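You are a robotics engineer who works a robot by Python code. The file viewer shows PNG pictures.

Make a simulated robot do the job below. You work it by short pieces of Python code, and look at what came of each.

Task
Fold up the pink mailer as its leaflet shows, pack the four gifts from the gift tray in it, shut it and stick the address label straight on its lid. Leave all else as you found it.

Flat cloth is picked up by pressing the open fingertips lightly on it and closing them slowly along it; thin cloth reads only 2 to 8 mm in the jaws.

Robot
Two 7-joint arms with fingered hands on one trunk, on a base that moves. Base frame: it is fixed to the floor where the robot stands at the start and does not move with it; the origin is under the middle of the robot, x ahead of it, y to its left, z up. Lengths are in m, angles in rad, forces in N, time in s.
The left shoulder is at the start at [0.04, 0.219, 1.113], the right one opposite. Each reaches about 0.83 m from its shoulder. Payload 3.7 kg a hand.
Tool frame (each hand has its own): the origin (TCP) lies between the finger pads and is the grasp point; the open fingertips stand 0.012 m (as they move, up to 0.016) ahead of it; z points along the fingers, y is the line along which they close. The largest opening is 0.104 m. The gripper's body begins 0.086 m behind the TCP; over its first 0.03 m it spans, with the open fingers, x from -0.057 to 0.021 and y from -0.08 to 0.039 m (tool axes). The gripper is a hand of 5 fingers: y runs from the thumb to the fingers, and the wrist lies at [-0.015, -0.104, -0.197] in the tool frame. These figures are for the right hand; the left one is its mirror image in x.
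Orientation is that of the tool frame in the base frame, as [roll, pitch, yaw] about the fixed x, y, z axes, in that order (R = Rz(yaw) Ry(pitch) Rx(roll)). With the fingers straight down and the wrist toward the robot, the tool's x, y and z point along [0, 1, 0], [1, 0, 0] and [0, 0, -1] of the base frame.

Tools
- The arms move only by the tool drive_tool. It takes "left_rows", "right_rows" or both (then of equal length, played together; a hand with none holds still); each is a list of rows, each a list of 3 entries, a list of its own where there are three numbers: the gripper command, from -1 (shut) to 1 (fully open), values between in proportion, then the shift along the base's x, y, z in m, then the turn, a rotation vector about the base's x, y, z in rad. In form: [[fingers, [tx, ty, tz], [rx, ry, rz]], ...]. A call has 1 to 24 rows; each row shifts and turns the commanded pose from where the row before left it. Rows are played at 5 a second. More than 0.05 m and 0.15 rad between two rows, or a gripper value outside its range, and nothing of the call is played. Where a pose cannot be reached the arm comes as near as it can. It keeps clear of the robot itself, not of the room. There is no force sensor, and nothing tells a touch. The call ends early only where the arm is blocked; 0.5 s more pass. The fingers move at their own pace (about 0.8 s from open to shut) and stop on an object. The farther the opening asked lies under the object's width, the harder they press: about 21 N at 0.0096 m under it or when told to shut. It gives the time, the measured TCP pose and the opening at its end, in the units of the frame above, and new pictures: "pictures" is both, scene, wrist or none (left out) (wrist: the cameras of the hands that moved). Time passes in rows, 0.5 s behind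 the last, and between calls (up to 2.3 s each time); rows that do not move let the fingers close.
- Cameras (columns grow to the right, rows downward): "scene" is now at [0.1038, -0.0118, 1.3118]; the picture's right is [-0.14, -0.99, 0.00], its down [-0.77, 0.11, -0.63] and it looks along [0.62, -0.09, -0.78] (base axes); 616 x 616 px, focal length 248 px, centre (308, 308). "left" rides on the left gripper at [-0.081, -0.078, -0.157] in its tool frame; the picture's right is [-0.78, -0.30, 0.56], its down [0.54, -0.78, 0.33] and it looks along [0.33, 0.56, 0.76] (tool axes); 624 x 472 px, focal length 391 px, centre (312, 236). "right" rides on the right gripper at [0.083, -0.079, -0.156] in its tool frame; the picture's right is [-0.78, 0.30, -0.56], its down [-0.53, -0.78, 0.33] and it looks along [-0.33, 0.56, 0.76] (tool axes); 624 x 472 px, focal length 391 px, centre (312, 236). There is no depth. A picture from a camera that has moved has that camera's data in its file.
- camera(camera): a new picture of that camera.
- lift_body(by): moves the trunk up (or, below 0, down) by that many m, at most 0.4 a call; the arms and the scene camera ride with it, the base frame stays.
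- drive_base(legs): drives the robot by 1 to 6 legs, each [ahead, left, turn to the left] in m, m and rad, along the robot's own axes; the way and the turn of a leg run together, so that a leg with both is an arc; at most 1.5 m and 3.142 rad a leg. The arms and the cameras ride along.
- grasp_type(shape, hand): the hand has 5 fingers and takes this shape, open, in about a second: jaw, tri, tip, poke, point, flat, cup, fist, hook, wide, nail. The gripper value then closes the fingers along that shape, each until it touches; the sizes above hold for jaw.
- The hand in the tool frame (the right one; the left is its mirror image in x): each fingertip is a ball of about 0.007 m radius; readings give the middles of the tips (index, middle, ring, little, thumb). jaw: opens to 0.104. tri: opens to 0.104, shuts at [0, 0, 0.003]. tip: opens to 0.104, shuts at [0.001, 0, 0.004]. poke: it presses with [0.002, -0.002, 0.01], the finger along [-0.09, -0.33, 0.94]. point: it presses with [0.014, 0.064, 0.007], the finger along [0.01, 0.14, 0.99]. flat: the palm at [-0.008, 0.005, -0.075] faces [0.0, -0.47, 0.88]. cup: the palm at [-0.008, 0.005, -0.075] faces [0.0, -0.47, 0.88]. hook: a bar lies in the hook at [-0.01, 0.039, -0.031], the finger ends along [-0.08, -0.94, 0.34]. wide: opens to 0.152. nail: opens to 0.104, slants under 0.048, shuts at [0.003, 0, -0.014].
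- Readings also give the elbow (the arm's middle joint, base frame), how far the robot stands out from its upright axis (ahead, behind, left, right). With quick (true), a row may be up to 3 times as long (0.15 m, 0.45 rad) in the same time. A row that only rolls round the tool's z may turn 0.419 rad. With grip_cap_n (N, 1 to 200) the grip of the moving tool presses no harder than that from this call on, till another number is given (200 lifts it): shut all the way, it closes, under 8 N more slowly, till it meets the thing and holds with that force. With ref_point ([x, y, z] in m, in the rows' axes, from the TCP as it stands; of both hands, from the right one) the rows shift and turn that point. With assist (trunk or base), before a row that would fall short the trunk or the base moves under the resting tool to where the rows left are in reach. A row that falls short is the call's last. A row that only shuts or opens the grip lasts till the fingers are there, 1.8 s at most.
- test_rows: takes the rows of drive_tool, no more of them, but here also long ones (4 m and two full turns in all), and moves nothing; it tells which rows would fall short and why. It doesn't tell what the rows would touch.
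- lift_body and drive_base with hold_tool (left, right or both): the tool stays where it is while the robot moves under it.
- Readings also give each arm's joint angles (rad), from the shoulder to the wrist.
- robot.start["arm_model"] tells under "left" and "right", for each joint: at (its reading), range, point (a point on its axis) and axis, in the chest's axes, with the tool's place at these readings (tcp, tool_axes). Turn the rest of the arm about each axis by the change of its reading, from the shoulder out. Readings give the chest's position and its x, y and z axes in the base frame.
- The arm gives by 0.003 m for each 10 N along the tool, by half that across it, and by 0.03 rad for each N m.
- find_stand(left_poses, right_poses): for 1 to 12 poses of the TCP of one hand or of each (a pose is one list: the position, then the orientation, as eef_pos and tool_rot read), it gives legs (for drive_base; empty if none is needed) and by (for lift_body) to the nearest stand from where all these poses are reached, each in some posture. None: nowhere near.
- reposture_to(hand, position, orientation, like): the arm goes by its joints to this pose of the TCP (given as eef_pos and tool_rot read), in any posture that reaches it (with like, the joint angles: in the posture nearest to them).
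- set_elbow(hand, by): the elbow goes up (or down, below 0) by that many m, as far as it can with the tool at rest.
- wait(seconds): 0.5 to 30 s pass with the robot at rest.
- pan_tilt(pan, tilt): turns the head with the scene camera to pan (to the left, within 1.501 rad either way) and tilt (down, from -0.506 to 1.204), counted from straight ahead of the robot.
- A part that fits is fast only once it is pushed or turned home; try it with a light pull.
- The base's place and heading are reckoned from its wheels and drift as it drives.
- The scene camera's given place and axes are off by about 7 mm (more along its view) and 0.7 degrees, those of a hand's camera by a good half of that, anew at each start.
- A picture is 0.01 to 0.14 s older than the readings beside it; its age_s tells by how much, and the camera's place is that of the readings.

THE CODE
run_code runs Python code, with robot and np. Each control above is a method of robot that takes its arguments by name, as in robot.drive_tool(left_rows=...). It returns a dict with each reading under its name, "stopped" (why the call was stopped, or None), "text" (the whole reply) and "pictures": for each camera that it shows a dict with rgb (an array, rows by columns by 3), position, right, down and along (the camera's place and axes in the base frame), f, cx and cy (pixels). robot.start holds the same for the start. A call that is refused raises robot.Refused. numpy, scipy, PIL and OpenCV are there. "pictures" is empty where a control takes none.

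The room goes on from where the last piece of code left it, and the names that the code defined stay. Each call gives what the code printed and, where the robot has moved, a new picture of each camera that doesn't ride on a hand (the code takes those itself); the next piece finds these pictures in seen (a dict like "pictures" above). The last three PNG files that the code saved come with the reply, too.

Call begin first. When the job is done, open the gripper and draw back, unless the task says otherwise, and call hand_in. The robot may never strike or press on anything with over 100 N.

Request:
begin()

```text
The code runs in /workdir/runs/start0.
time: 0.0
left_eef_pos: [0.5787, 0.1722, 1.1551]
left_tool_rot: [-3.141, 0.0, 1.572]
left_opening: 0.1037
left_shape: jaw
left_fingertips: [[-0.0053, 0.0578, 0.0027], [0.0107, 0.0592, 0.0038], [0.0278, 0.0605, 0.0004], [0.0429, 0.0568, -0.0186], [0.0005, -0.0585, 0.0024]]
left_joint angles: [1.71, 0.489, -0.939, 1.379, 1.047, -1.817, 0.681]
left_elbow: [0.3255, 0.3556, 1.1627]
right_eef_pos: [0.4641, -0.2195, 1.1492]
right_tool_rot: [-3.14, -0.001, 1.57]
right_opening: 0.1037
right_shape: jaw
right_fingertips: [[0.0065, 0.0582, 0.0021], [-0.0105, 0.0592, 0.0036], [-0.0278, 0.0586, 0.0008], [-0.0434, 0.0565, -0.0194], [0.0003, -0.0593, 0.0021]]
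right_joint angles: [1.665, 0.78, -0.84, 1.871, -1.868, 1.972, -2.255]
right_elbow: [0.2729, -0.4328, 1.1476]
trunk travel left (down, up): [-0.35, 0.121]
robot x, y, heading: [-0.0017, -0.0013, 0.001]
stands out: [0.656, 0.373, 0.433, 0.511]
chest position: [0.0026, -0.0014, 1.1122]
chest axes: [[1.0, 0.0, -0.0024], [0.0, 1.0, 0.0004], [0.0024, -0.0004, 1.0]]
head pan, tilt: [-0.14, 0.885]
at 0 s; pictures: scene
```

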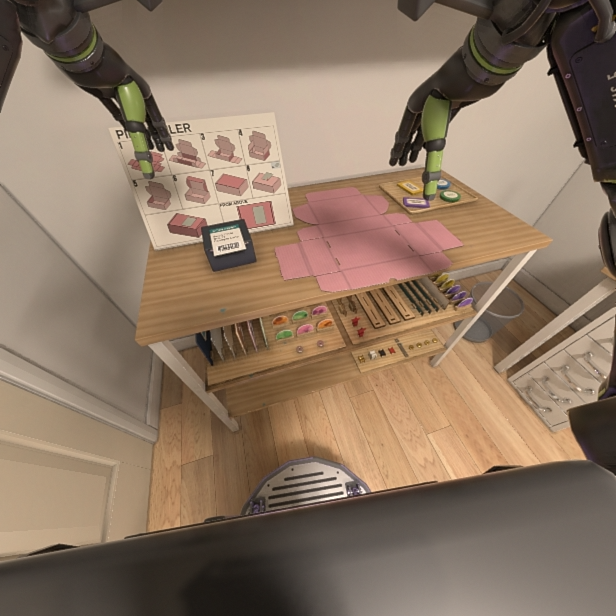

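```python
import numpy as np, cv2
from PIL import Image
print(robot.start.keys())
print(robot.start['arm_model'])
def save(pic,name,scale=1,crop=None):
    im=Image.fromarray(np.asarray(pic['rgb']).astype(np.uint8))
    if crop: im=im.crop(crop)
    if scale!=1: im=im.resize((int(im.width*scale),int(im.height*scale)),Image.LANCZOS)
    im.save(name)
s=robot.start['pictures']['scene']
print({k:v for k,v in s.items() if k!='rgb'})
save(s,'s.png',3,(100,100,500,340))
l=robot.camera(camera='left'); r=robot.camera(camera='right')
print(l.keys())
save(l['pictures']['left'],'l.png',1.5); save(r['pictures']['right'],'r.png',1.5)
```

```text
dict_keys(['stopped', 'text', 'time', 'left_eef_pos', 'left_tool_rot', 'left_opening', 'left_shape', 'left_fingertips', 'left_joint angles', 'left_elbow', 'right_eef_pos', 'right_tool_rot', 'right_opening', 'right_shape', 'right_fingertips', 'right_joint angles', 'right_elbow', 'trunk travel left (down, up)', 'robot x, y, heading', 'stands out', 'chest position', 'chest axes', 'head pan, tilt', 'pictures', 'arm_model'])
{'left': {'at': [1.71025, 0.48887, -0.93934, 1.37864, 1.04755, -1.81671, 0.67998], 'range': [[-1.15192, 2.96706], [-0.40143, 2.56563], [-2.56563, 2.56563], [0.03491, 2.51327], [-2.86234, 2.86234], [-2.00713, 2.00713], [-3.00197, 3.00197]], 'point': [[0.0373, 0.151, 0.0006], [0.0373, 0.2196, 0.0006], [0.1205, 0.2643, 0.0125], [0.3204, 0.3543, 0.0529], [0.3789, 0.3091, 0.1138], [0.4692, 0.1877, 0.2433], [0.5024, 0.1877, 0.1995]], 'axis': [[0.0, -1.0, 0.0004], [-0.1413, 0.0004, 0.99], [-0.874, -0.4697, -0.1246], [0.3885, -0.5215, -0.7597], [-0.4533, 0.6096, -0.6503], [-0.5008, -0.7777, -0.3799], [-0.6048, 0.0004, 0.7964]], 'slides': [False, False, False, False, False, False, False], 'tcp': [0.5744, 0.1726, 0.0464], 'tool_axes':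 [[0.0001, 1.0, -0.0004], [1.0, -0.0001, 0.0037], [0.0037, -0.0004, -1.0]]}, 'right': {'at': [1.66522, 0.78034, -0.84003, 1.87187, -1.86803, 1.97205, -2.25409], 'range': [[-1.15192, 2.96706], [-0.40143, 2.56563], [-2.56563, 2.56563], [0.03491, 2.51327], [-2.86234, 2.86234], [-2.00713, 2.00713], [-3.00197, 3.00197]], 'point': [[0.0373, -0.1502, 0.0007], [0.0373, -0.2187, 0.0008], [0.1046, -0.2857, 0.0073], [0.2708, -0.4313, 0.0369], [0.3083, -0.3747, 0.1045], [0.3534, -0.2325, 0.2364], [0.3867, -0.2325, 0.1926]], 'axis': [[0.0, -1.0, 0.0004], [0.0967, -0.0004, -0.9953], [0.7073, -0.7035, 0.0689], [-0.5393, -0.474, 0.696], [0.2267, 0.7142, 0.6622], [-0.6175, 0.6312, -0.4694], [0.6048, -0.0005, -0.7963]], 'slides': [False, False, False, False, False, False, False], 'tcp': [0.4586, -0.2176, 0.0395], 'tool_axes': [[0.0001, 1.0, -0.0005], [1.0, -0.0001, 0.0038], [0.0038, -0.0005, -1.0]]}}
{'position': array([ 0.1038, -0.0118,  1.3118]), 'right': array([-0.1384, -0.9904,  0.    ]), 'down': array([-0.7683,  0.1074, -0.631 ]), 'along': array([ 0.625 , -0.0873, -0.7757]), 'f': 247.6, 'cx': 308.0, 'cy': 308.0, 'age_s': 0.047}
dict_keys(['stopped', 'text', 'taken', 'pictures'])
at 0 s; pictures: s.png, l.png, r.png
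```

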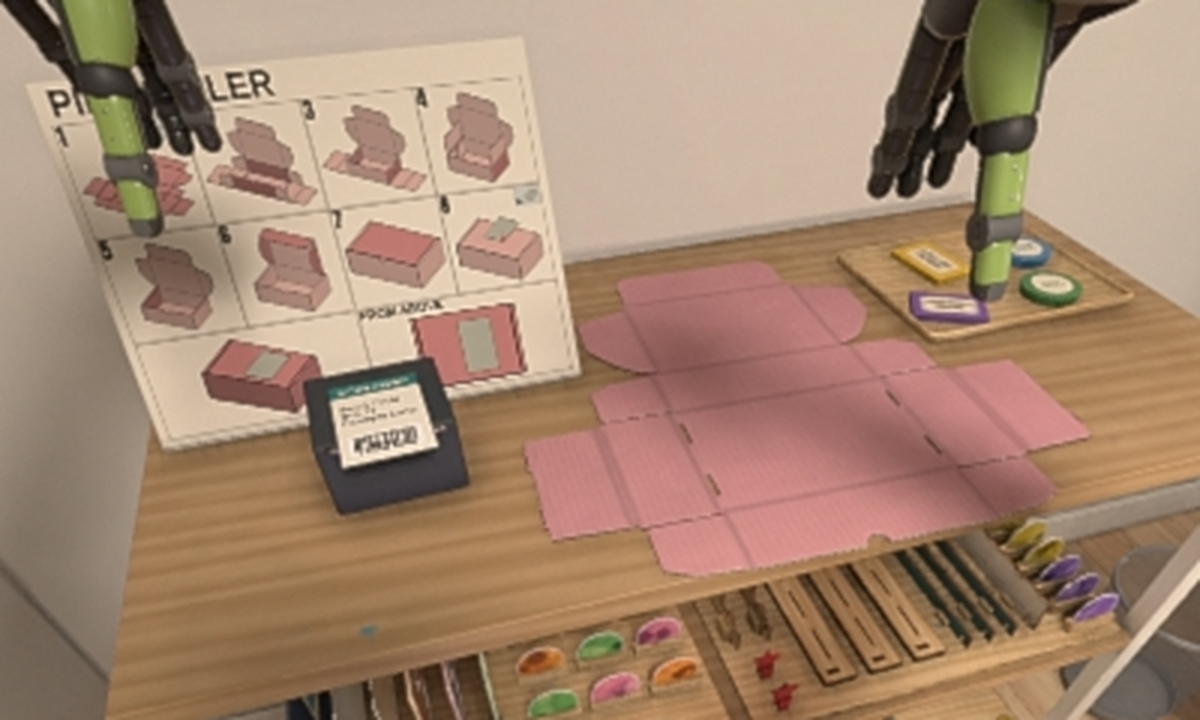

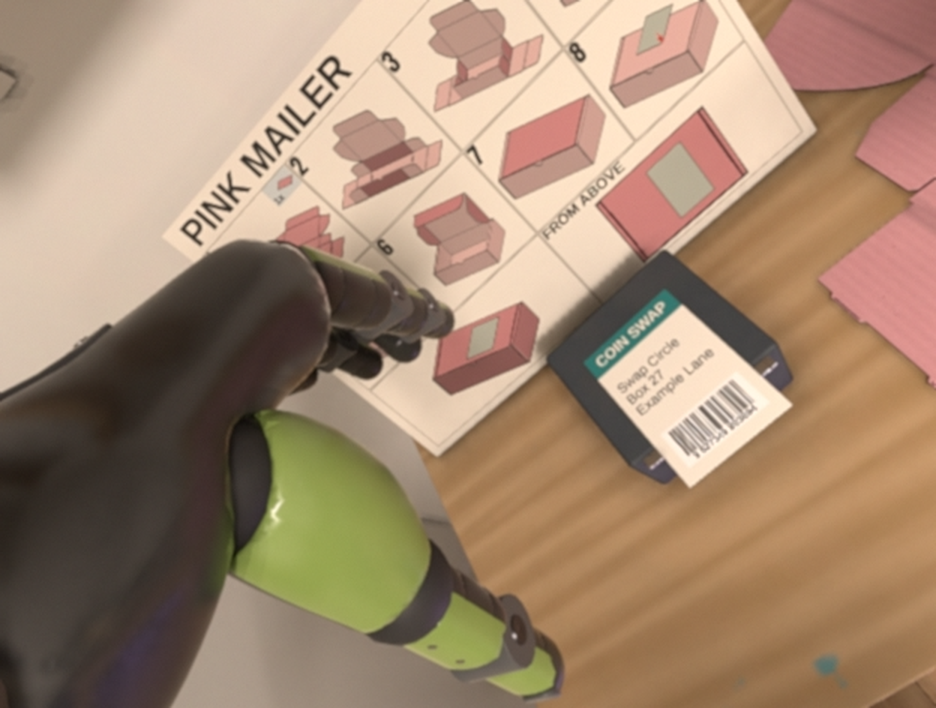

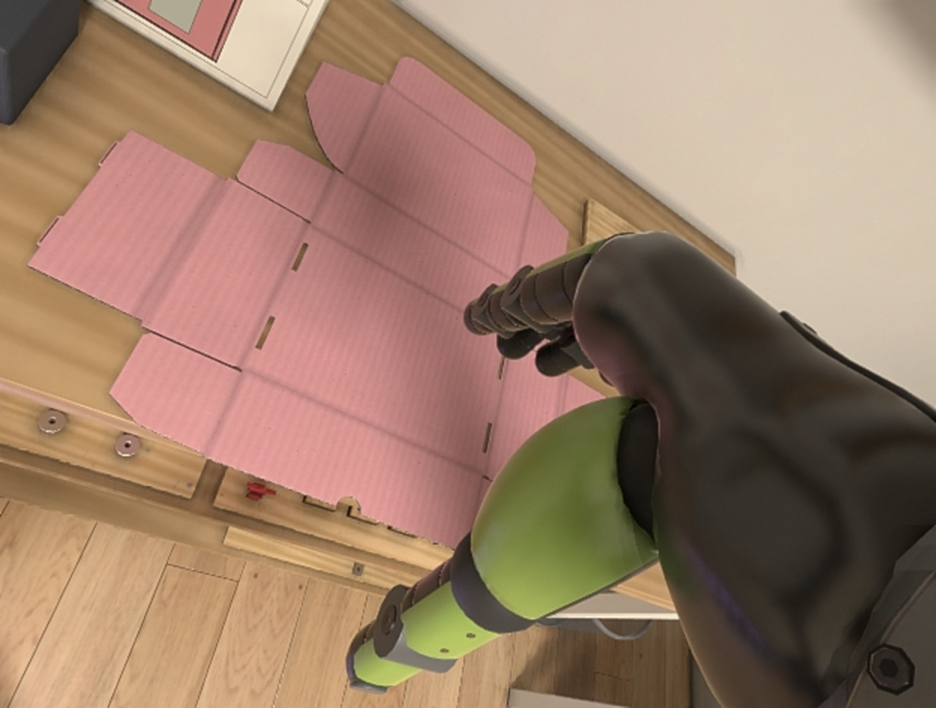

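```python
from scipy.spatial.transform import Rotation as Rot
def ray(p,u,v):
    d=np.array(p['along'])+np.array(p['right'])*(u-p['cx'])/p['f']+np.array(p['down'])*(v-p['cy'])/p['f']
    return np.array(p['position']),d/np.linalg.norm(d)
def onz(p,u,v,z):
    o,d=ray(p,u,v); return o+d*(z-o[2])/d[2]
def proj(p,X):
    X=np.atleast_2d(X)-np.array(p['position'])
    a=X@np.array(p['along'])
    return np.stack([p['cx']+p['f']*(X@np.array(p['right']))/a,p['cy']+p['f']*(X@np.array(p['down']))/a],-1)
def tri(*obs):
    A=np.zeros((3,3));b=np.zeros(3)
    for p,u,v in obs:
        o,d=ray(p,u,v);M=np.eye(3)-np.outer(d,d);A+=M;b+=M@o
    X=np.linalg.solve(A,b)
    return X,[np.round(proj(p,X)[0]-[u,v],1) for p,u,v in obs]
L0=l['pictures']['left'];R0=r['pictures']['right'];S0=s
print({k:v for k,v in L0.items() if k!='rgb'})
print({k:v for k,v in R0.items() if k!='rgb'})
def sc(u,v): return (S0,100+u/3,100+v/3)
def rr(u,v): return (R0,u/1.5,v/1.5)
def ll(u,v): return (L0,u/1.5,v/1.5)
print(tri(sc(686,433),rr(300,257)))
print(tri(sc(713,484),rr(265,333)))
print(tri(sc(932,444),rr(487,437)))
print(tri(sc(526,442),rr(131,131),ll(820,280)))
print(tri(sc(552,540),rr(29,265)))
print('leaf',tri(sc(580,376),rr(273,109),ll(817,131)))
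print(tri(sc(165,450),ll(437,456)))
print(tri(sc(26,85),ll(163,237)))
print('label',tri(sc(343,468),ll(690,488)),tri(sc(438,453),ll(792,405)),tri(sc(329,380),ll(584,362)),tri(sc(416,370),ll(668,290)))
```

```text
{'position': array([0.5017, 0.091 , 1.3132]), 'right': array([-0.2976, -0.7753, -0.557 ]), 'down': array([-0.777 ,  0.5357, -0.3305]), 'along': array([ 0.5547,  0.3345, -0.7619]), 'f': 391.4, 'cx': 312.0, 'cy': 236.0, 'age_s': 0.032}
{'position': array([ 0.3857, -0.1359,  1.3031]), 'right': array([ 0.2978, -0.7758,  0.5563]), 'down': array([-0.777 , -0.5356, -0.331 ]), 'along': array([ 0.5547, -0.3337, -0.7623]), 'f': 391.4, 'cx': 312.0, 'cy': 236.0, 'age_s': 0.027}
(array([ 0.67618842, -0.1491225 ,  0.88008153]), [array([-0.7, -0.3]), array([0.9, 1.6])])
(array([ 0.59948141, -0.15851261,  0.88070533]), [array([-0.8, -0.3]), array([1. , 1.6])])
(array([ 0.62887014, -0.37277597,  0.87826791]), [array([-1.3,  0. ]), array([1.8, 1.8])])
(array([0.69969721, 0.00538041, 0.86624136]), [array([-1.7,  0.3]), array([ 4.2, -0.3]), array([3.3, 1.1])])
(array([ 0.5560401 , -0.01267823,  0.87380669]), [array([-0.6, -0.3]), array([0.9, 1.5])])
leaf (array([ 0.80891857, -0.0599077 ,  0.86610122]), [array([-1. , -0.5]), array([3. , 1.1]), array([0.7, 2.7])])
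(array([0.75466917, 0.35800565, 0.85411362]), [array([-1.9, -0.2]), array([ 2.7, -1.7])])
(array([0.9129654 , 0.38719086, 1.11643511]), [array([-2.4, -1.5]), array([ 4.5, -0.6])])
label (array([0.598656  , 0.14756414, 0.93204569]), [array([-1.3,  0.2]), array([ 2.5, -2.1])]) (array([0.61625037, 0.07300025, 0.92515822]), [array([-0.6,  0.2]), array([ 1.2, -1.2])]) (array([0.70684626, 0.1669872 , 0.94391764]), [array([-1.4,  0.2]), array([ 2.4, -2.2])]) (array([0.72398121, 0.09343306, 0.93628606]), [array([-0.9,  0.3]), array([ 1.7, -1.9])])
at 0 s; pictures: none, as the robot has not moved
```

```python
ST={'last':robot.start}
GR={'left':1.0,'right':1.0}
def upd(res):
    if 'left_eef_pos' in res: ST['last']=res
    return res
def pose(h):
    r=ST['last']; return np.array(r[h+'_eef_pos']),Rot.from_euler('xyz',r[h+'_tool_rot'])
CMD={h:pose(h) for h in ('left','right')}
def resync(h=None):
    for k in ([h] if h else ['left','right']): CMD[k]=pose(k)
def status(hs=('left','right')):
    r=ST['last']
    for h in hs:
        p,R=pose(h); cp,cR=CMD[h]
        print(h,'pos',np.round(p,4),'err mm',np.round((p-cp)*1000,1),'rot err',np.round((R*cR.inv()).as_rotvec(),3),'open',r[h+'_opening'],'q',np.round(r[h+'_joint angles'],2).tolist())
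    if r.get('stopped'): print('STOPPED',r['stopped'])
def interp(p0,R0,p1,R1,n):
    rv=(R1*R0.inv()).as_rotvec()
    return [(p0+(p1-p0)*i/n,Rot.from_rotvec(rv*i/n)*R0) for i in range(1,n+1)]
def nsteps(p0,R0,p1,R1,ds,dr):
    return int(max(1,np.ceil(np.linalg.norm(p1-p0)/ds-1e-9),np.ceil((R1*R0.inv()).magnitude()/dr-1e-9)))
def torows(h,wps,gs):
    rows=[];p,R=CMD[h]
    for (q,Q),g in zip(wps,gs):
        rows.append([float(g),[float(x) for x in q-p],[float(x) for x in (Q*R.inv()).as_rotvec()]]);p,R=q,Q
    return rows
def play(paths,grips=None,verbose=True,**kw):
    # paths: {hand:[(p,R),...]}
    n=max(len(v) for v in paths.values())
    paths={h:list(v)+[v[-1]]*(n-len(v)) for h,v in paths.items()}
    G={}
    for h in paths:
        g=(grips or {}).get(h,GR[h])
        G[h]=(list(g)+[g[-1]]*(n-len(g))) if np.ndim(g) else [g]*n
    res=None
    for i in range(0,n,24):
        args={h+'_rows':torows(h,paths[h][i:i+24],G[h][i:i+24]) for h in paths}
        res=upd(robot.drive_tool(**args,**kw))
        for h in paths:
            CMD[h]=paths[h][i:i+24][-1];GR[h]=G[h][i:i+24][-1]
        if res['stopped']:
            print('STOPPED:',res['stopped']); 
            for h in paths: resync(h)
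            break
    if verbose: status(tuple(paths))
    return res
def line(h,p=None,R=None,ds=0.03,dr=0.12,start=None):
    p0,R0=start or CMD[h]
    p=p0 if p is None else np.array(p,float); R=R0 if R is None else R
    return interp(p0,R0,p,R,nsteps(p0,R0,p,R,ds,dr))
def move(h,p=None,R=None,g=None,ds=0.03,dr=0.12,**kw):
    return play({h:line(h,p,R,ds,dr)},None if g is None else {h:g},**kw)
def test(h,wps):
    res=robot.test_rows(**{h+'_rows':torows(h,wps,[GR[h]]*len(wps))}); print(res['text']); return res
def cam(c): return robot.camera(camera=c)['pictures'][c]
RDOWN=Rot.from_matrix(np.array([[0,1,0],[1,0,0],[0,0,-1]]).T)
def Rb(x=0,y=0,z=0,R=RDOWN): return Rot.from_euler('xyz',[x,y,z],degrees=True)*R
def rectify(p,O,U,V,w,h,res):
    # O corner, U to the right, V downward (unit vectors), size w,h in m, res m/px
    a,b=np.meshgrid(np.arange(0,w,res),np.arange(0,h,res))
    X=np.array(O)+a[...,None]*np.array(U)+b[...,None]*np.array(V)
    uv=proj(p,X.reshape(-1,3)).reshape(a.shape+(2,)).astype(np.float32)
    return cv2.remap(np.asarray(p['rgb']).astype(np.uint8),uv[...,0],uv[...,1],cv2.INTER_CUBIC)
Rl=Rb(y=-15)
test('left',[(np.array([0.66,0.30,1.17]),Rl)])
```

```text
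every row is in reach
left fingertips at the last pose, as now bent (base frame): [[0.717, 0.294, 1.184], [0.718, 0.311, 1.183], [0.718, 0.328, 1.187], [0.71, 0.343, 1.205], [0.603, 0.3, 1.154]]
at 0 s; pictures: scene
```

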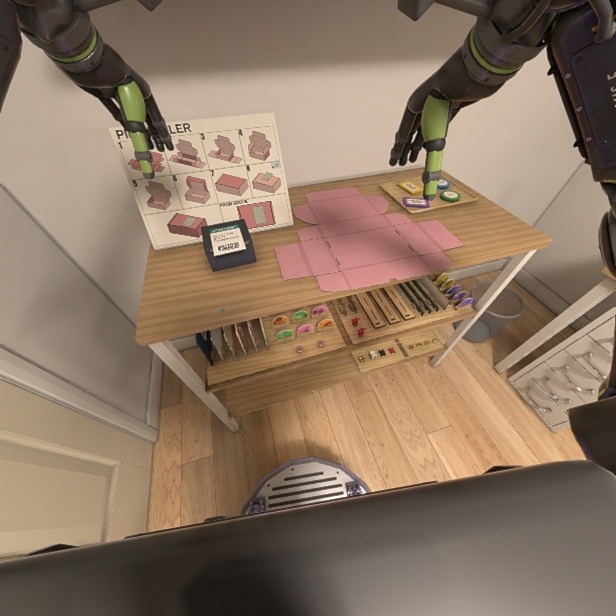

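```python
res=move('left',[0.70,0.33,1.10],Rb(y=-15))
L1=cam('left'); save(L1,'l.png',1.5)
BL=np.array([0.755,0.358,0.862]);BR=np.array([0.809,-0.06,0.866]);TL=np.array([0.913,0.387,1.118])
U=(BR-BL)/np.linalg.norm(BR-BL);V=(BL-TL)/np.linalg.norm(BL-TL)
Image.fromarray(rectify(L1,TL-0.01*U-0.01*V,U,V,0.44,0.32,0.0003)).save('rect.png')
```

```text
left pos [0.7003 0.3311 1.1004] err mm [0.3 1.1 0.4] rot err [-0.  0.  0.] open 0.1039 q [1.53, 0.66, -0.87, 1.09, 0.93, -1.26, 0.26]
at 3 s; pictures: scene, l.png, rect.png
```

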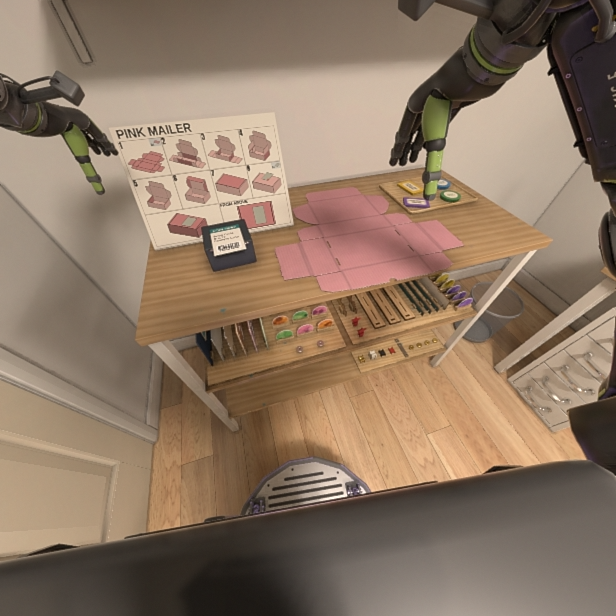

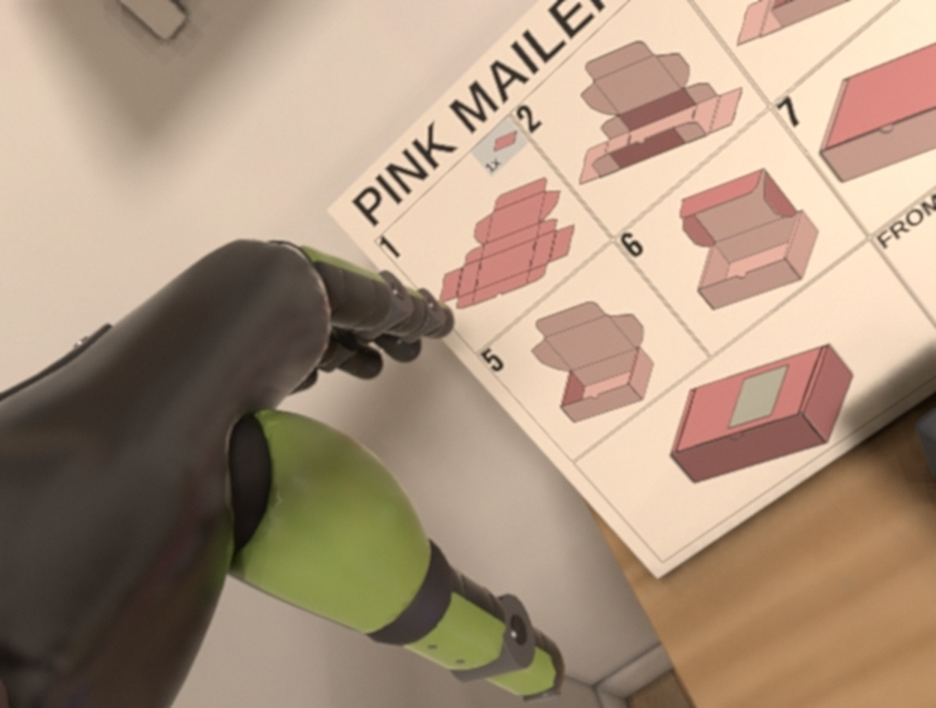

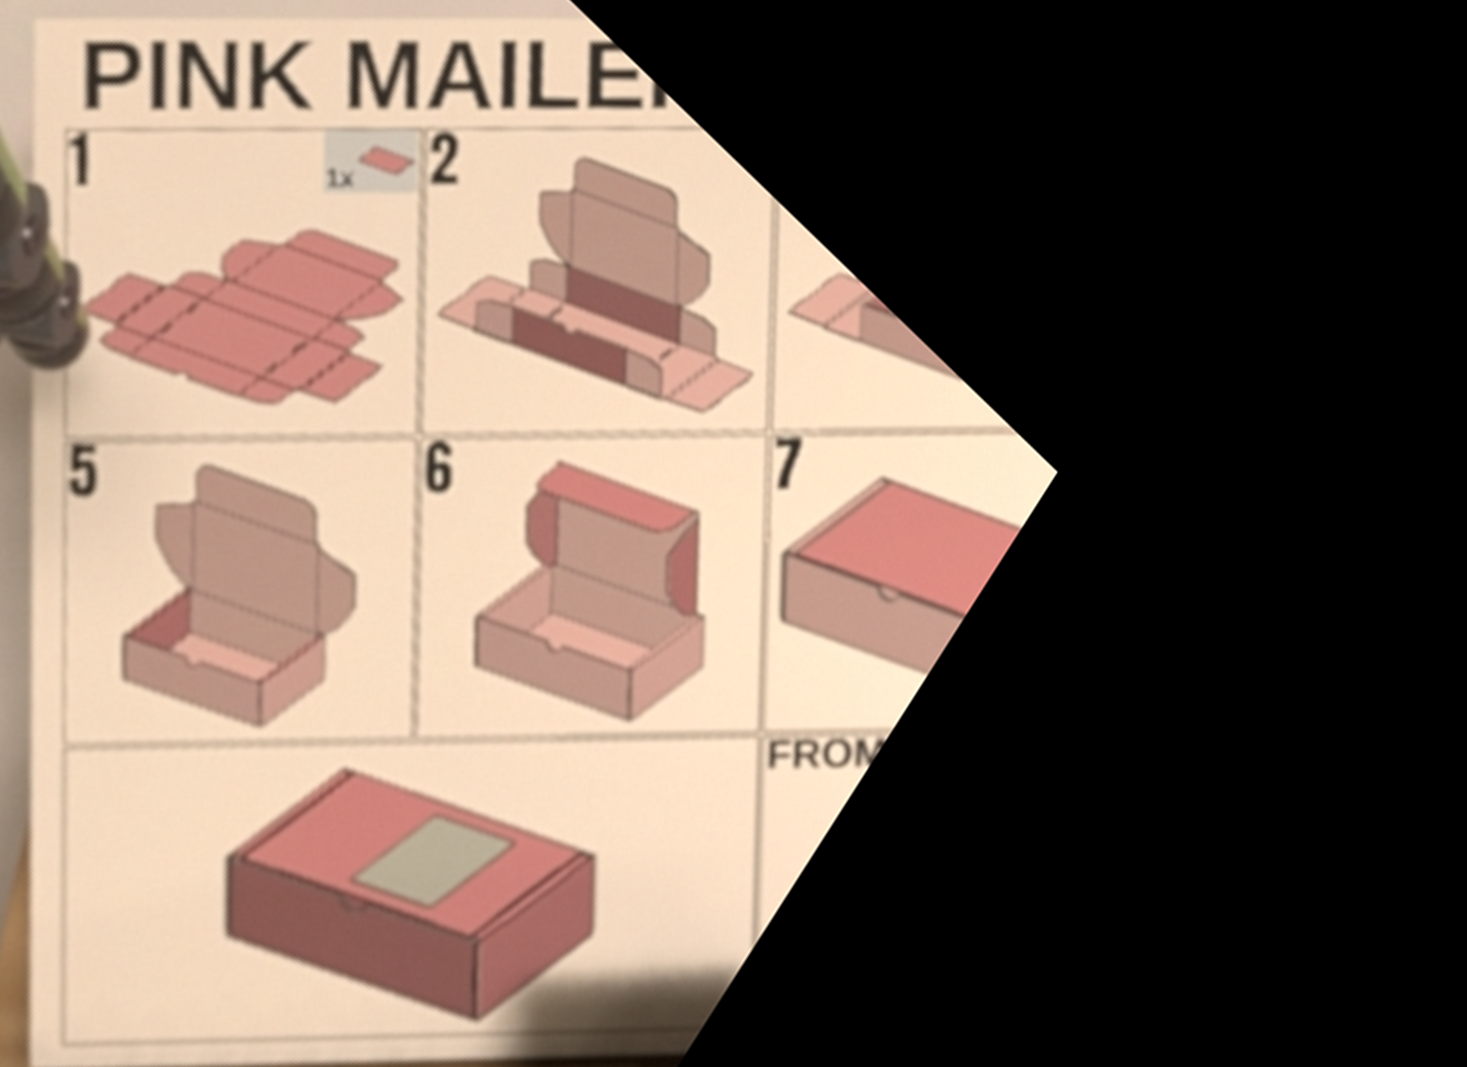

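```python
res=move('left',[0.72,0.14,1.10],Rb(y=-15))
L2=cam('left'); save(L2,'l.png',1.5)
Image.fromarray(rectify(L2,TL-0.01*U-0.01*V,U,V,0.44,0.32,0.0003)).save('rect.png')
```

```text
left pos [0.7188 0.1396 1.103 ] err mm [-1.2 -0.4  3. ] rot err [-0.     0.002  0.   ] open 0.1039 q [1.62, 0.32, -1.04, 1.03, 0.78, -1.3, 0.6]
at 5 s; pictures: scene, l.png, rect.png
```

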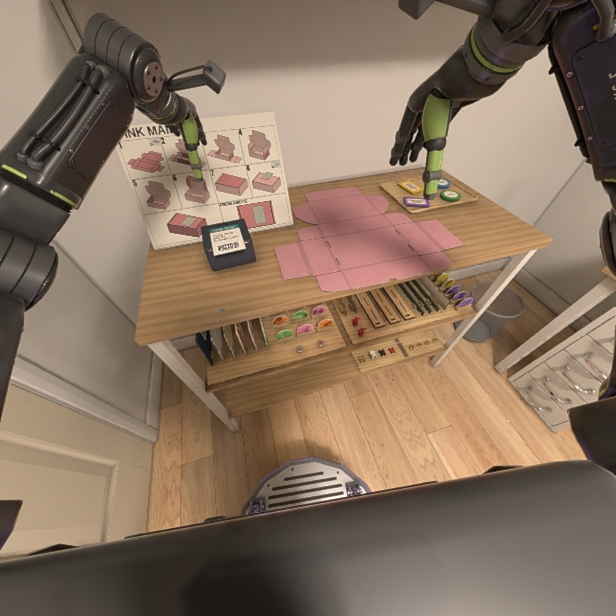

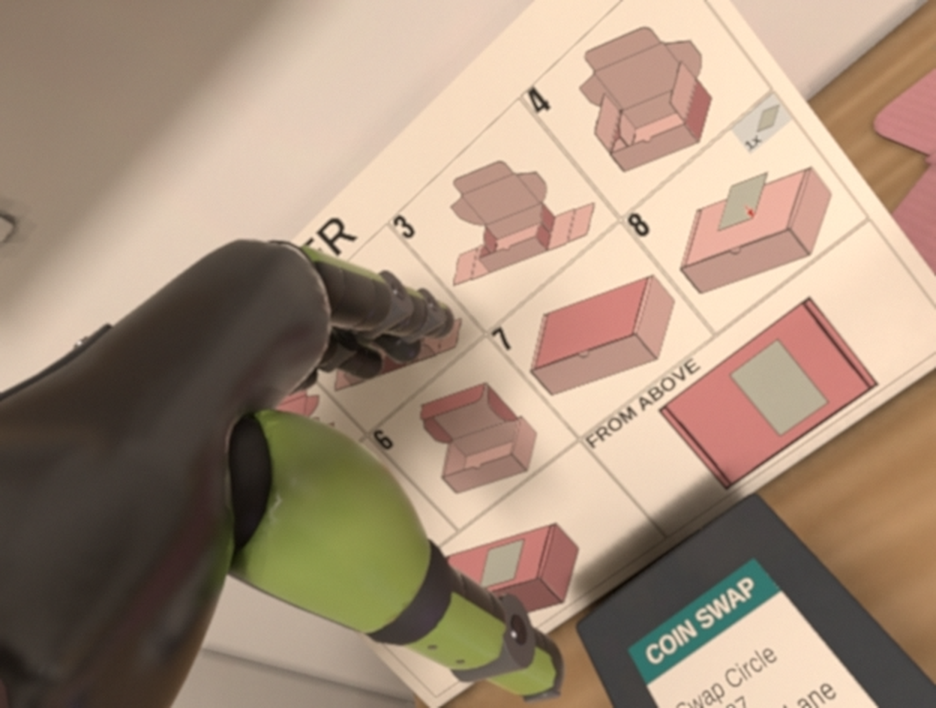

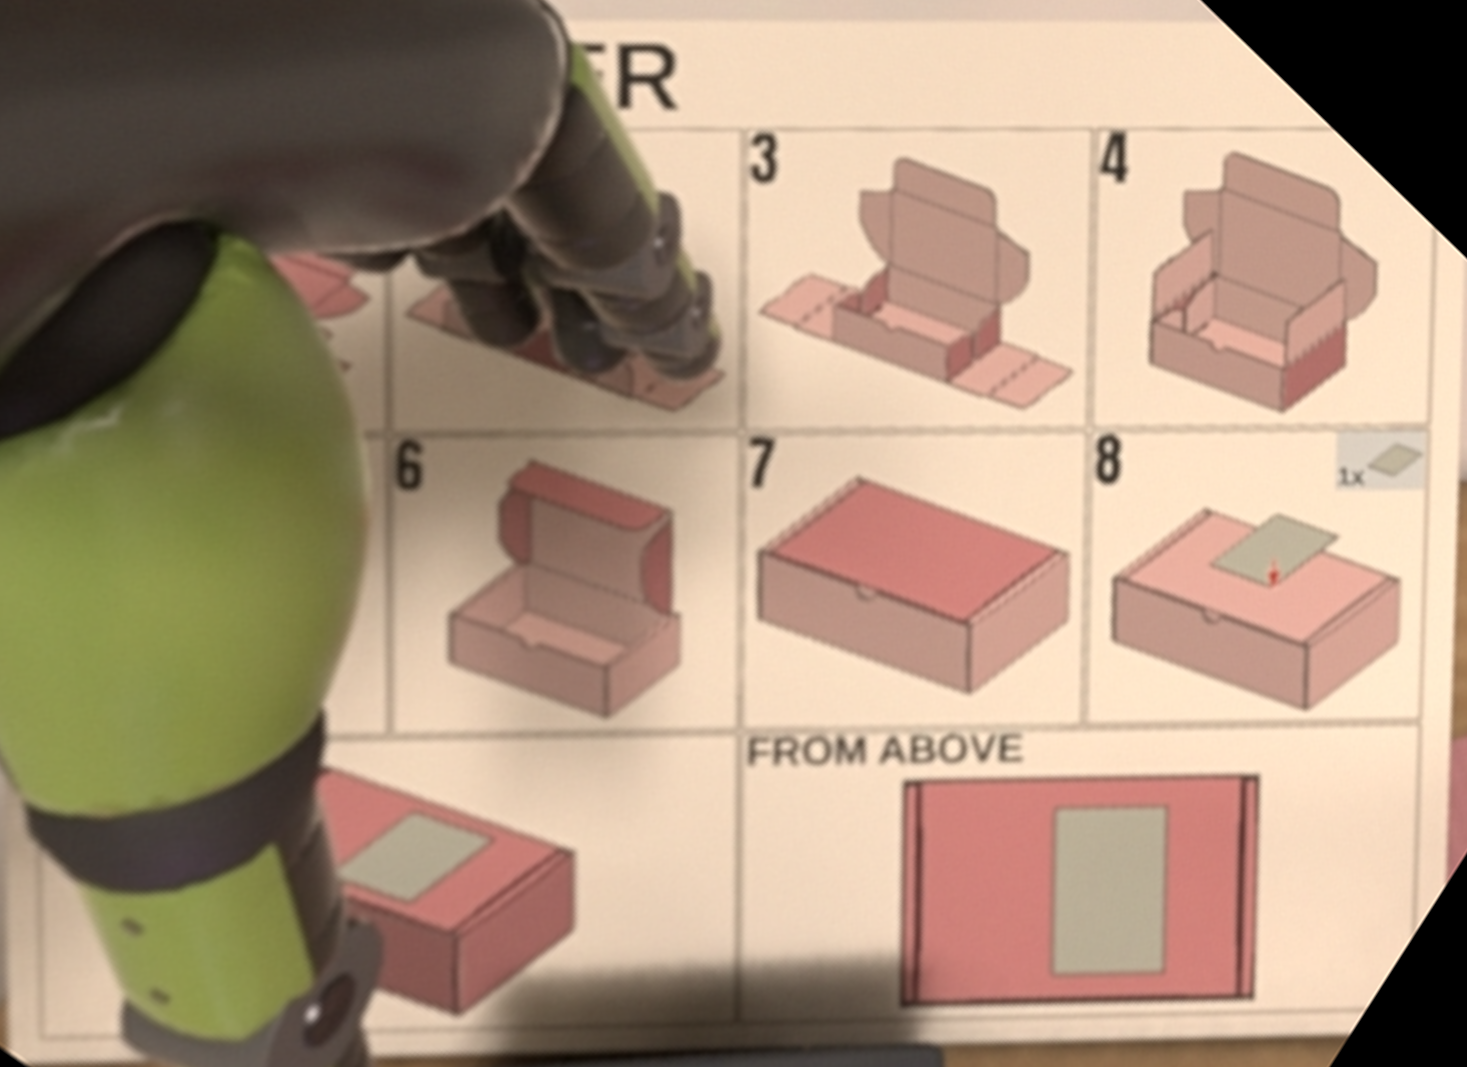

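```python
res=move('left',[0.62,0.10,1.15],Rb())
L3=cam('left'); save(L3,'l.png',1.5)
def top(p,x0,x1,y0,y1,z,res=0.001,grid=0.05):
    im=rectify(p,[x1,y1,z],[0,-1,0],[-1,0,0],y1-y0,x1-x0,res).copy()
    if grid:
        for x in np.arange(np.ceil(x0/grid)*grid,x1,grid):
            r_=int(round((x1-x)/res)); cv2.line(im,(0,r_),(12,r_),(0,0,255),1); cv2.putText(im,'%.2f'%x,(14,r_+4),0,0.4,(0,0,255),1)
        for y in np.arange(np.ceil(y0/grid)*grid,y1,grid):
            c=int(round((y1-y)/res)); cv2.line(im,(c,0),(c,12),(0,0,255),1); cv2.putText(im,'%.2f'%y,(c-16,24),0,0.4,(0,0,255),1)
    return im
S1=cam('scene')
Image.fromarray(top(S1,0.35,1.1,-0.95,0.45,0.87)).save('top.png')
Image.fromarray(top(R0,0.4,1.05,-0.6,0.1,0.87,0.0006)).save('top2.png')
```

```text
left pos [0.6199 0.0985 1.1513] err mm [-0.1 -1.5  1.3] rot err [ 0.004 -0.002  0.001] open 0.1039 q [1.75, 0.25, -0.98, 1.11, 0.95, -1.74, 0.67]
at 6 s; pictures: scene, l.png, top.png, top2.png
```

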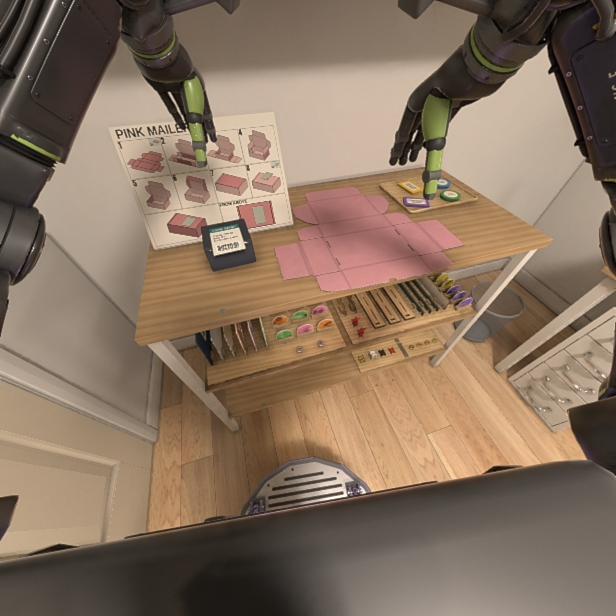

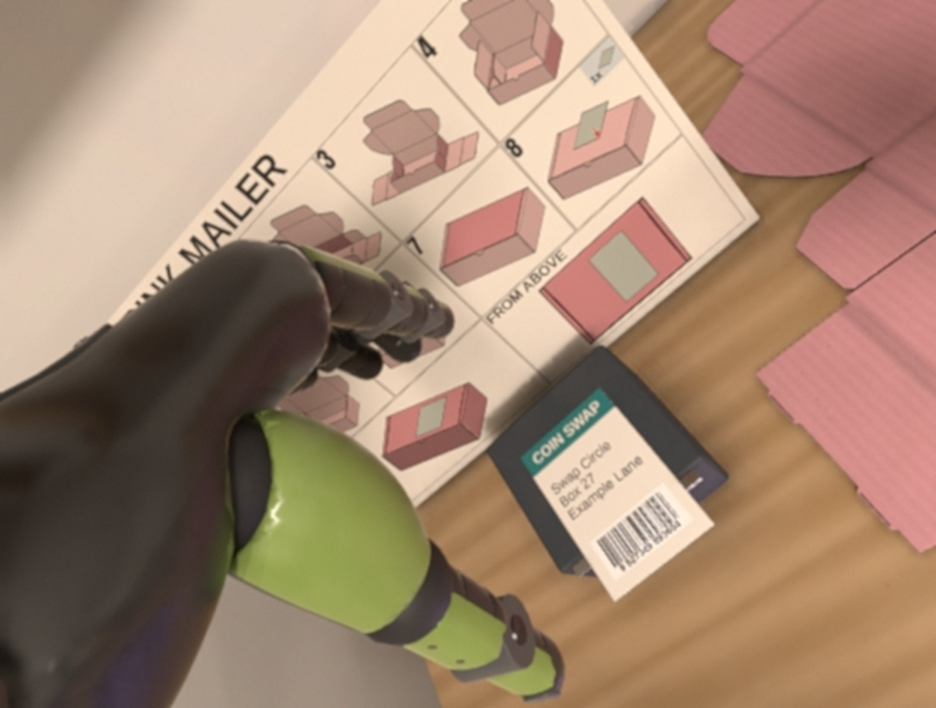

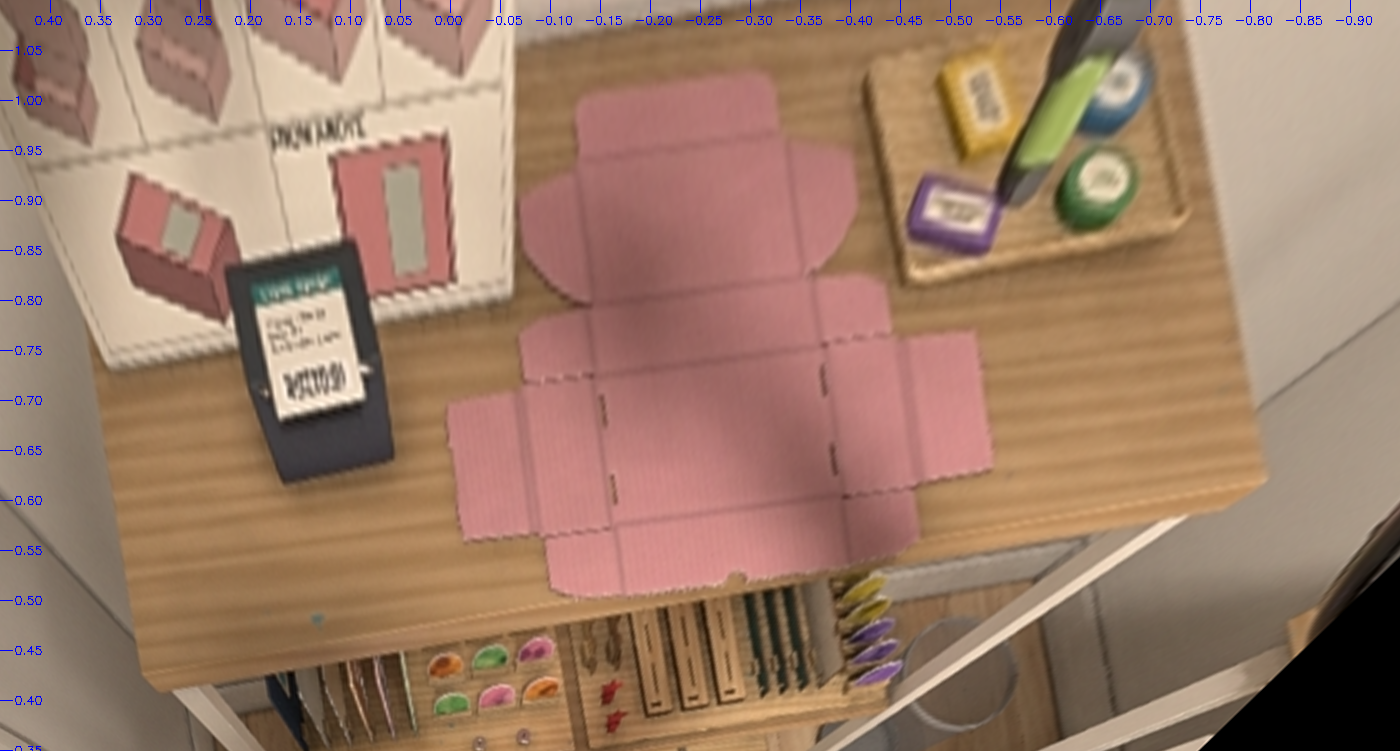

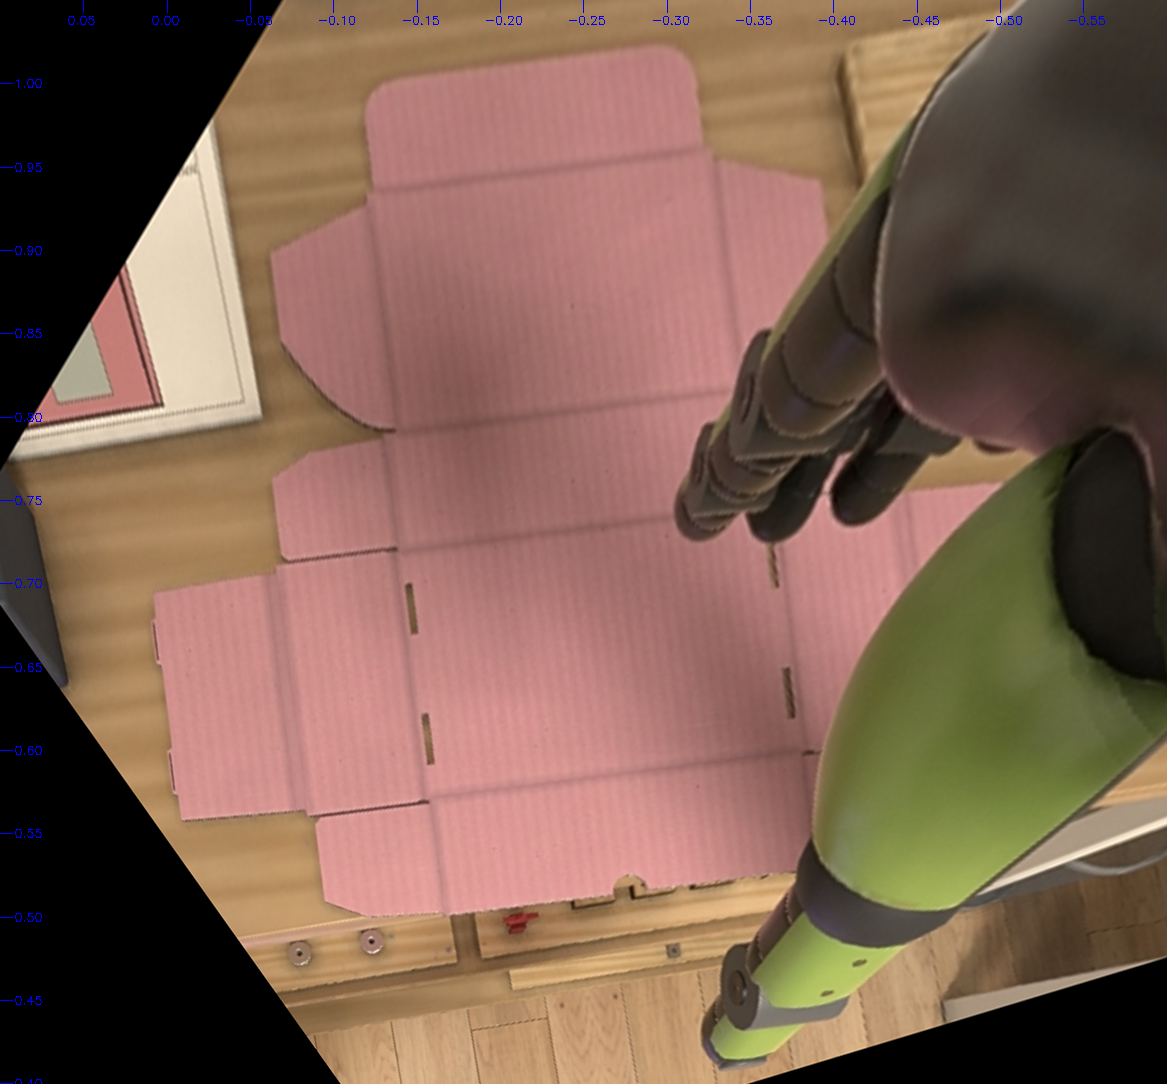

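```python
res=upd(robot.pan_tilt(pan=-1.2,tilt=0.9)); save(res['pictures']['scene'],'a.png',1.5); A=res['pictures']['scene']
print({k:v for k,v in A.items() if k!='rgb'})
res=upd(robot.pan_tilt(pan=0,tilt=0.9)); print(res['text'])
```

```text
{'position': array([ 0.0526, -0.0763,  1.3097]), 'right': array([-0.9318, -0.363 ,  0.0021]), 'down': array([-0.286 ,  0.7305, -0.6202]), 'along': array([ 0.2236, -0.5785, -0.7844]), 'f': 247.6, 'cx': 308.0, 'cy': 308.0, 'age_s': 0.027}
time: 9.9
left_eef_pos: [0.62, 0.0985, 1.1511]
left_tool_rot: [3.14, -0.004, 1.572]
left_opening: 0.1039
left_shape: jaw
left_fingertips: [[-0.0053, 0.0578, 0.0027], [0.0107, 0.0592, 0.0038], [0.0278, 0.0605, 0.0004], [0.0429, 0.0568, -0.0186], [0.0005, -0.0585, 0.0024]]
left_joint angles: [1.747, 0.25, -0.981, 1.108, 0.948, -1.738, 0.665]
left_elbow: [0.3459, 0.2793, 1.1767]
right_eef_pos: [0.4642, -0.22, 1.149]
right_tool_rot: [-3.14, -0.003, 1.57]
right_opening: 0.1037
right_shape: jaw
right_fingertips: [[0.0065, 0.0582, 0.0021], [-0.0105, 0.0592, 0.0036], [-0.0278, 0.0586, 0.0008], [-0.0434, 0.0565, -0.0194], [0.0003, -0.0593, 0.0021]]
right_joint angles: [1.67, 0.78, -0.843, 1.869, -1.866, 1.972, -2.255]
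right_elbow: [0.2717, -0.4295, 1.1485]
trunk travel left (down, up): [-0.35, 0.121]
robot x, y, heading: [-0.0017, -0.0013, 0.001]
stands out: [0.697, 0.374, 0.36, 0.511]
chest position: [0.0032, -0.0006, 1.1126]
chest axes: [[1.0, 0.0, -0.0026], [0.0, 1.0, 0.0008], [0.0026, -0.0008, 1.0]]
head pan, tilt: [0.0, 0.901]
at 10 s; pictures: scene, a.png
```

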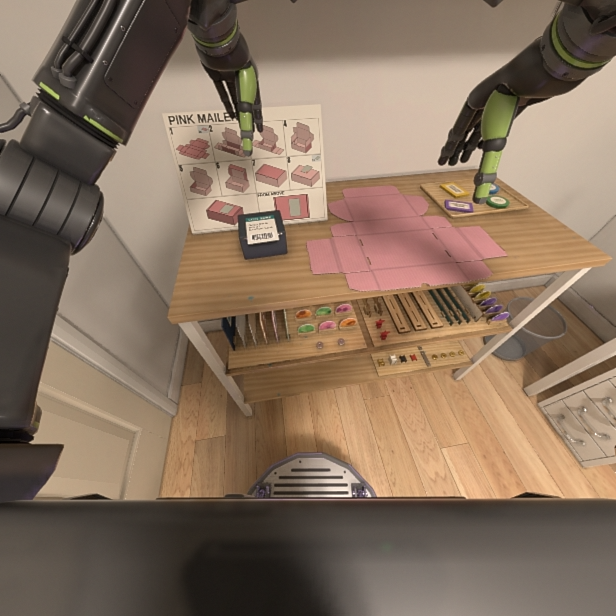

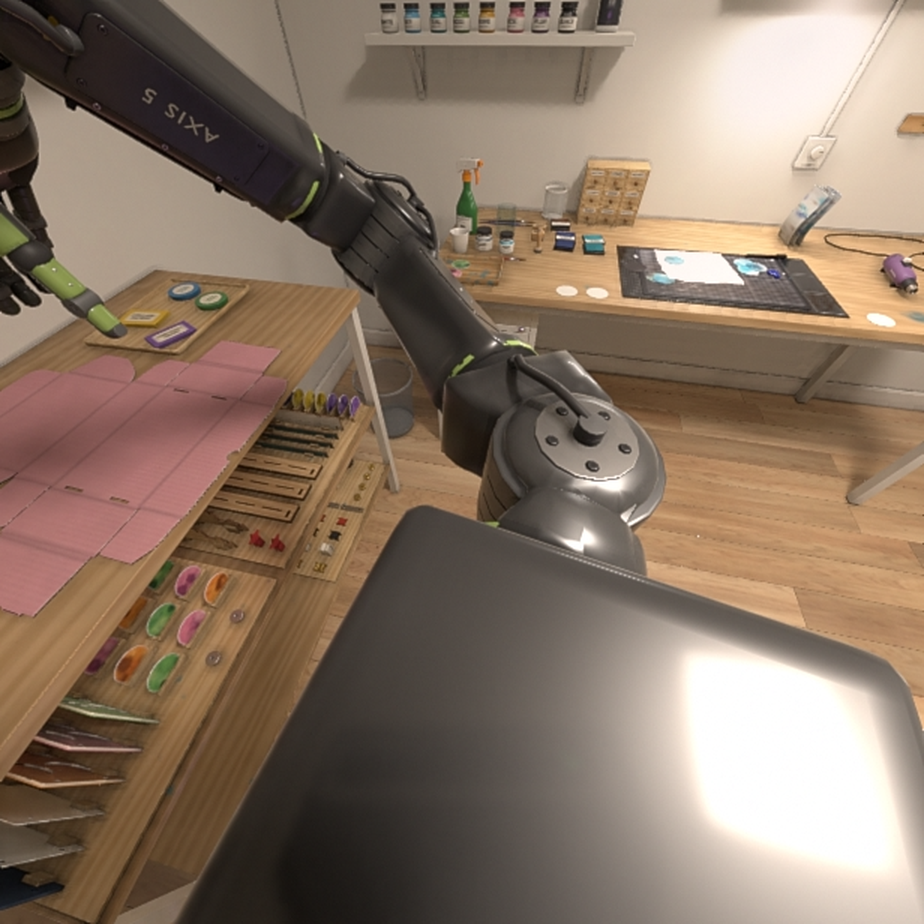

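```python
play({'left':line('left',[0.50,0.22,1.15],Rb()),'right':line('right',[0.50,-0.22,1.15],Rb())})
res=upd(robot.drive_base(legs=[[0.0,-0.33,0.0],[0.11,0,0],[0,0,0.122]])); print(res['text']); resync()
S2=res['pictures']['scene']
Image.fromarray(top(S2,0.35,1.1,-0.95,0.45,0.87)).save('top.png')
```

```text
left pos [0.5003 0.2195 1.1515] err mm [ 0.3 -0.5  1.5] rot err [ 0.004 -0.002  0.001] open 0.1039 q [1.8, 0.8, -1.07, 1.74, 1.31, -1.8, 0.83]
right pos [ 0.4989 -0.2195  1.1501] err mm [-1.1  0.5  0.1] rot err [ 0.001  0.002 -0.001] open 0.1037 q [1.75, 0.78, -1.0, 1.74, -1.86, 1.85, -2.31]
time: 16.1
left_eef_pos: [0.5808, -0.0411, 1.1514]
left_tool_rot: [3.14, -0.005, 1.698]
left_opening: 0.1039
left_shape: jaw
left_fingertips: [[-0.0053, 0.0578, 0.0027], [0.0107, 0.0592, 0.0038], [0.0278, 0.0605, 0.0004], [0.0429, 0.0568, -0.0186], [0.0005, -0.0585, 0.0024]]
left_joint angles: [1.803, 0.798, -1.07, 1.735, 1.311, -1.805, 0.834]
left_elbow: [0.3214, 0.1422, 1.1758]
right_eef_pos: [0.6338, -0.4782, 1.1503]
right_tool_rot: [3.141, 0.001, 1.699]
right_opening: 0.1037
right_shape: jaw
right_fingertips: [[0.0065, 0.0582, 0.0021], [-0.0105, 0.0592, 0.0036], [-0.0278, 0.0586, 0.0008], [-0.0434, 0.0565, -0.0194], [0.0003, -0.0593, 0.0021]]
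right_joint angles: [1.751, 0.778, -0.997, 1.742, -1.864, 1.847, -2.313]
right_elbow: [0.4367, -0.7172, 1.1643]
trunk travel left (down, up): [-0.35, 0.122]
robot x, y, heading: [0.1095, -0.3234, 0.126]
stands out: [0.575, 0.374, 0.51, 0.508]
chest position: [0.1143, -0.3235, 1.1125]
chest axes: [[0.9919, 0.1267, -0.0014], [-0.1267, 0.9919, 0.0006], [0.0015, -0.0004, 1.0]]
head pan, tilt: [0.0, 0.901]
at 16 s; pictures: scene, top.png
```

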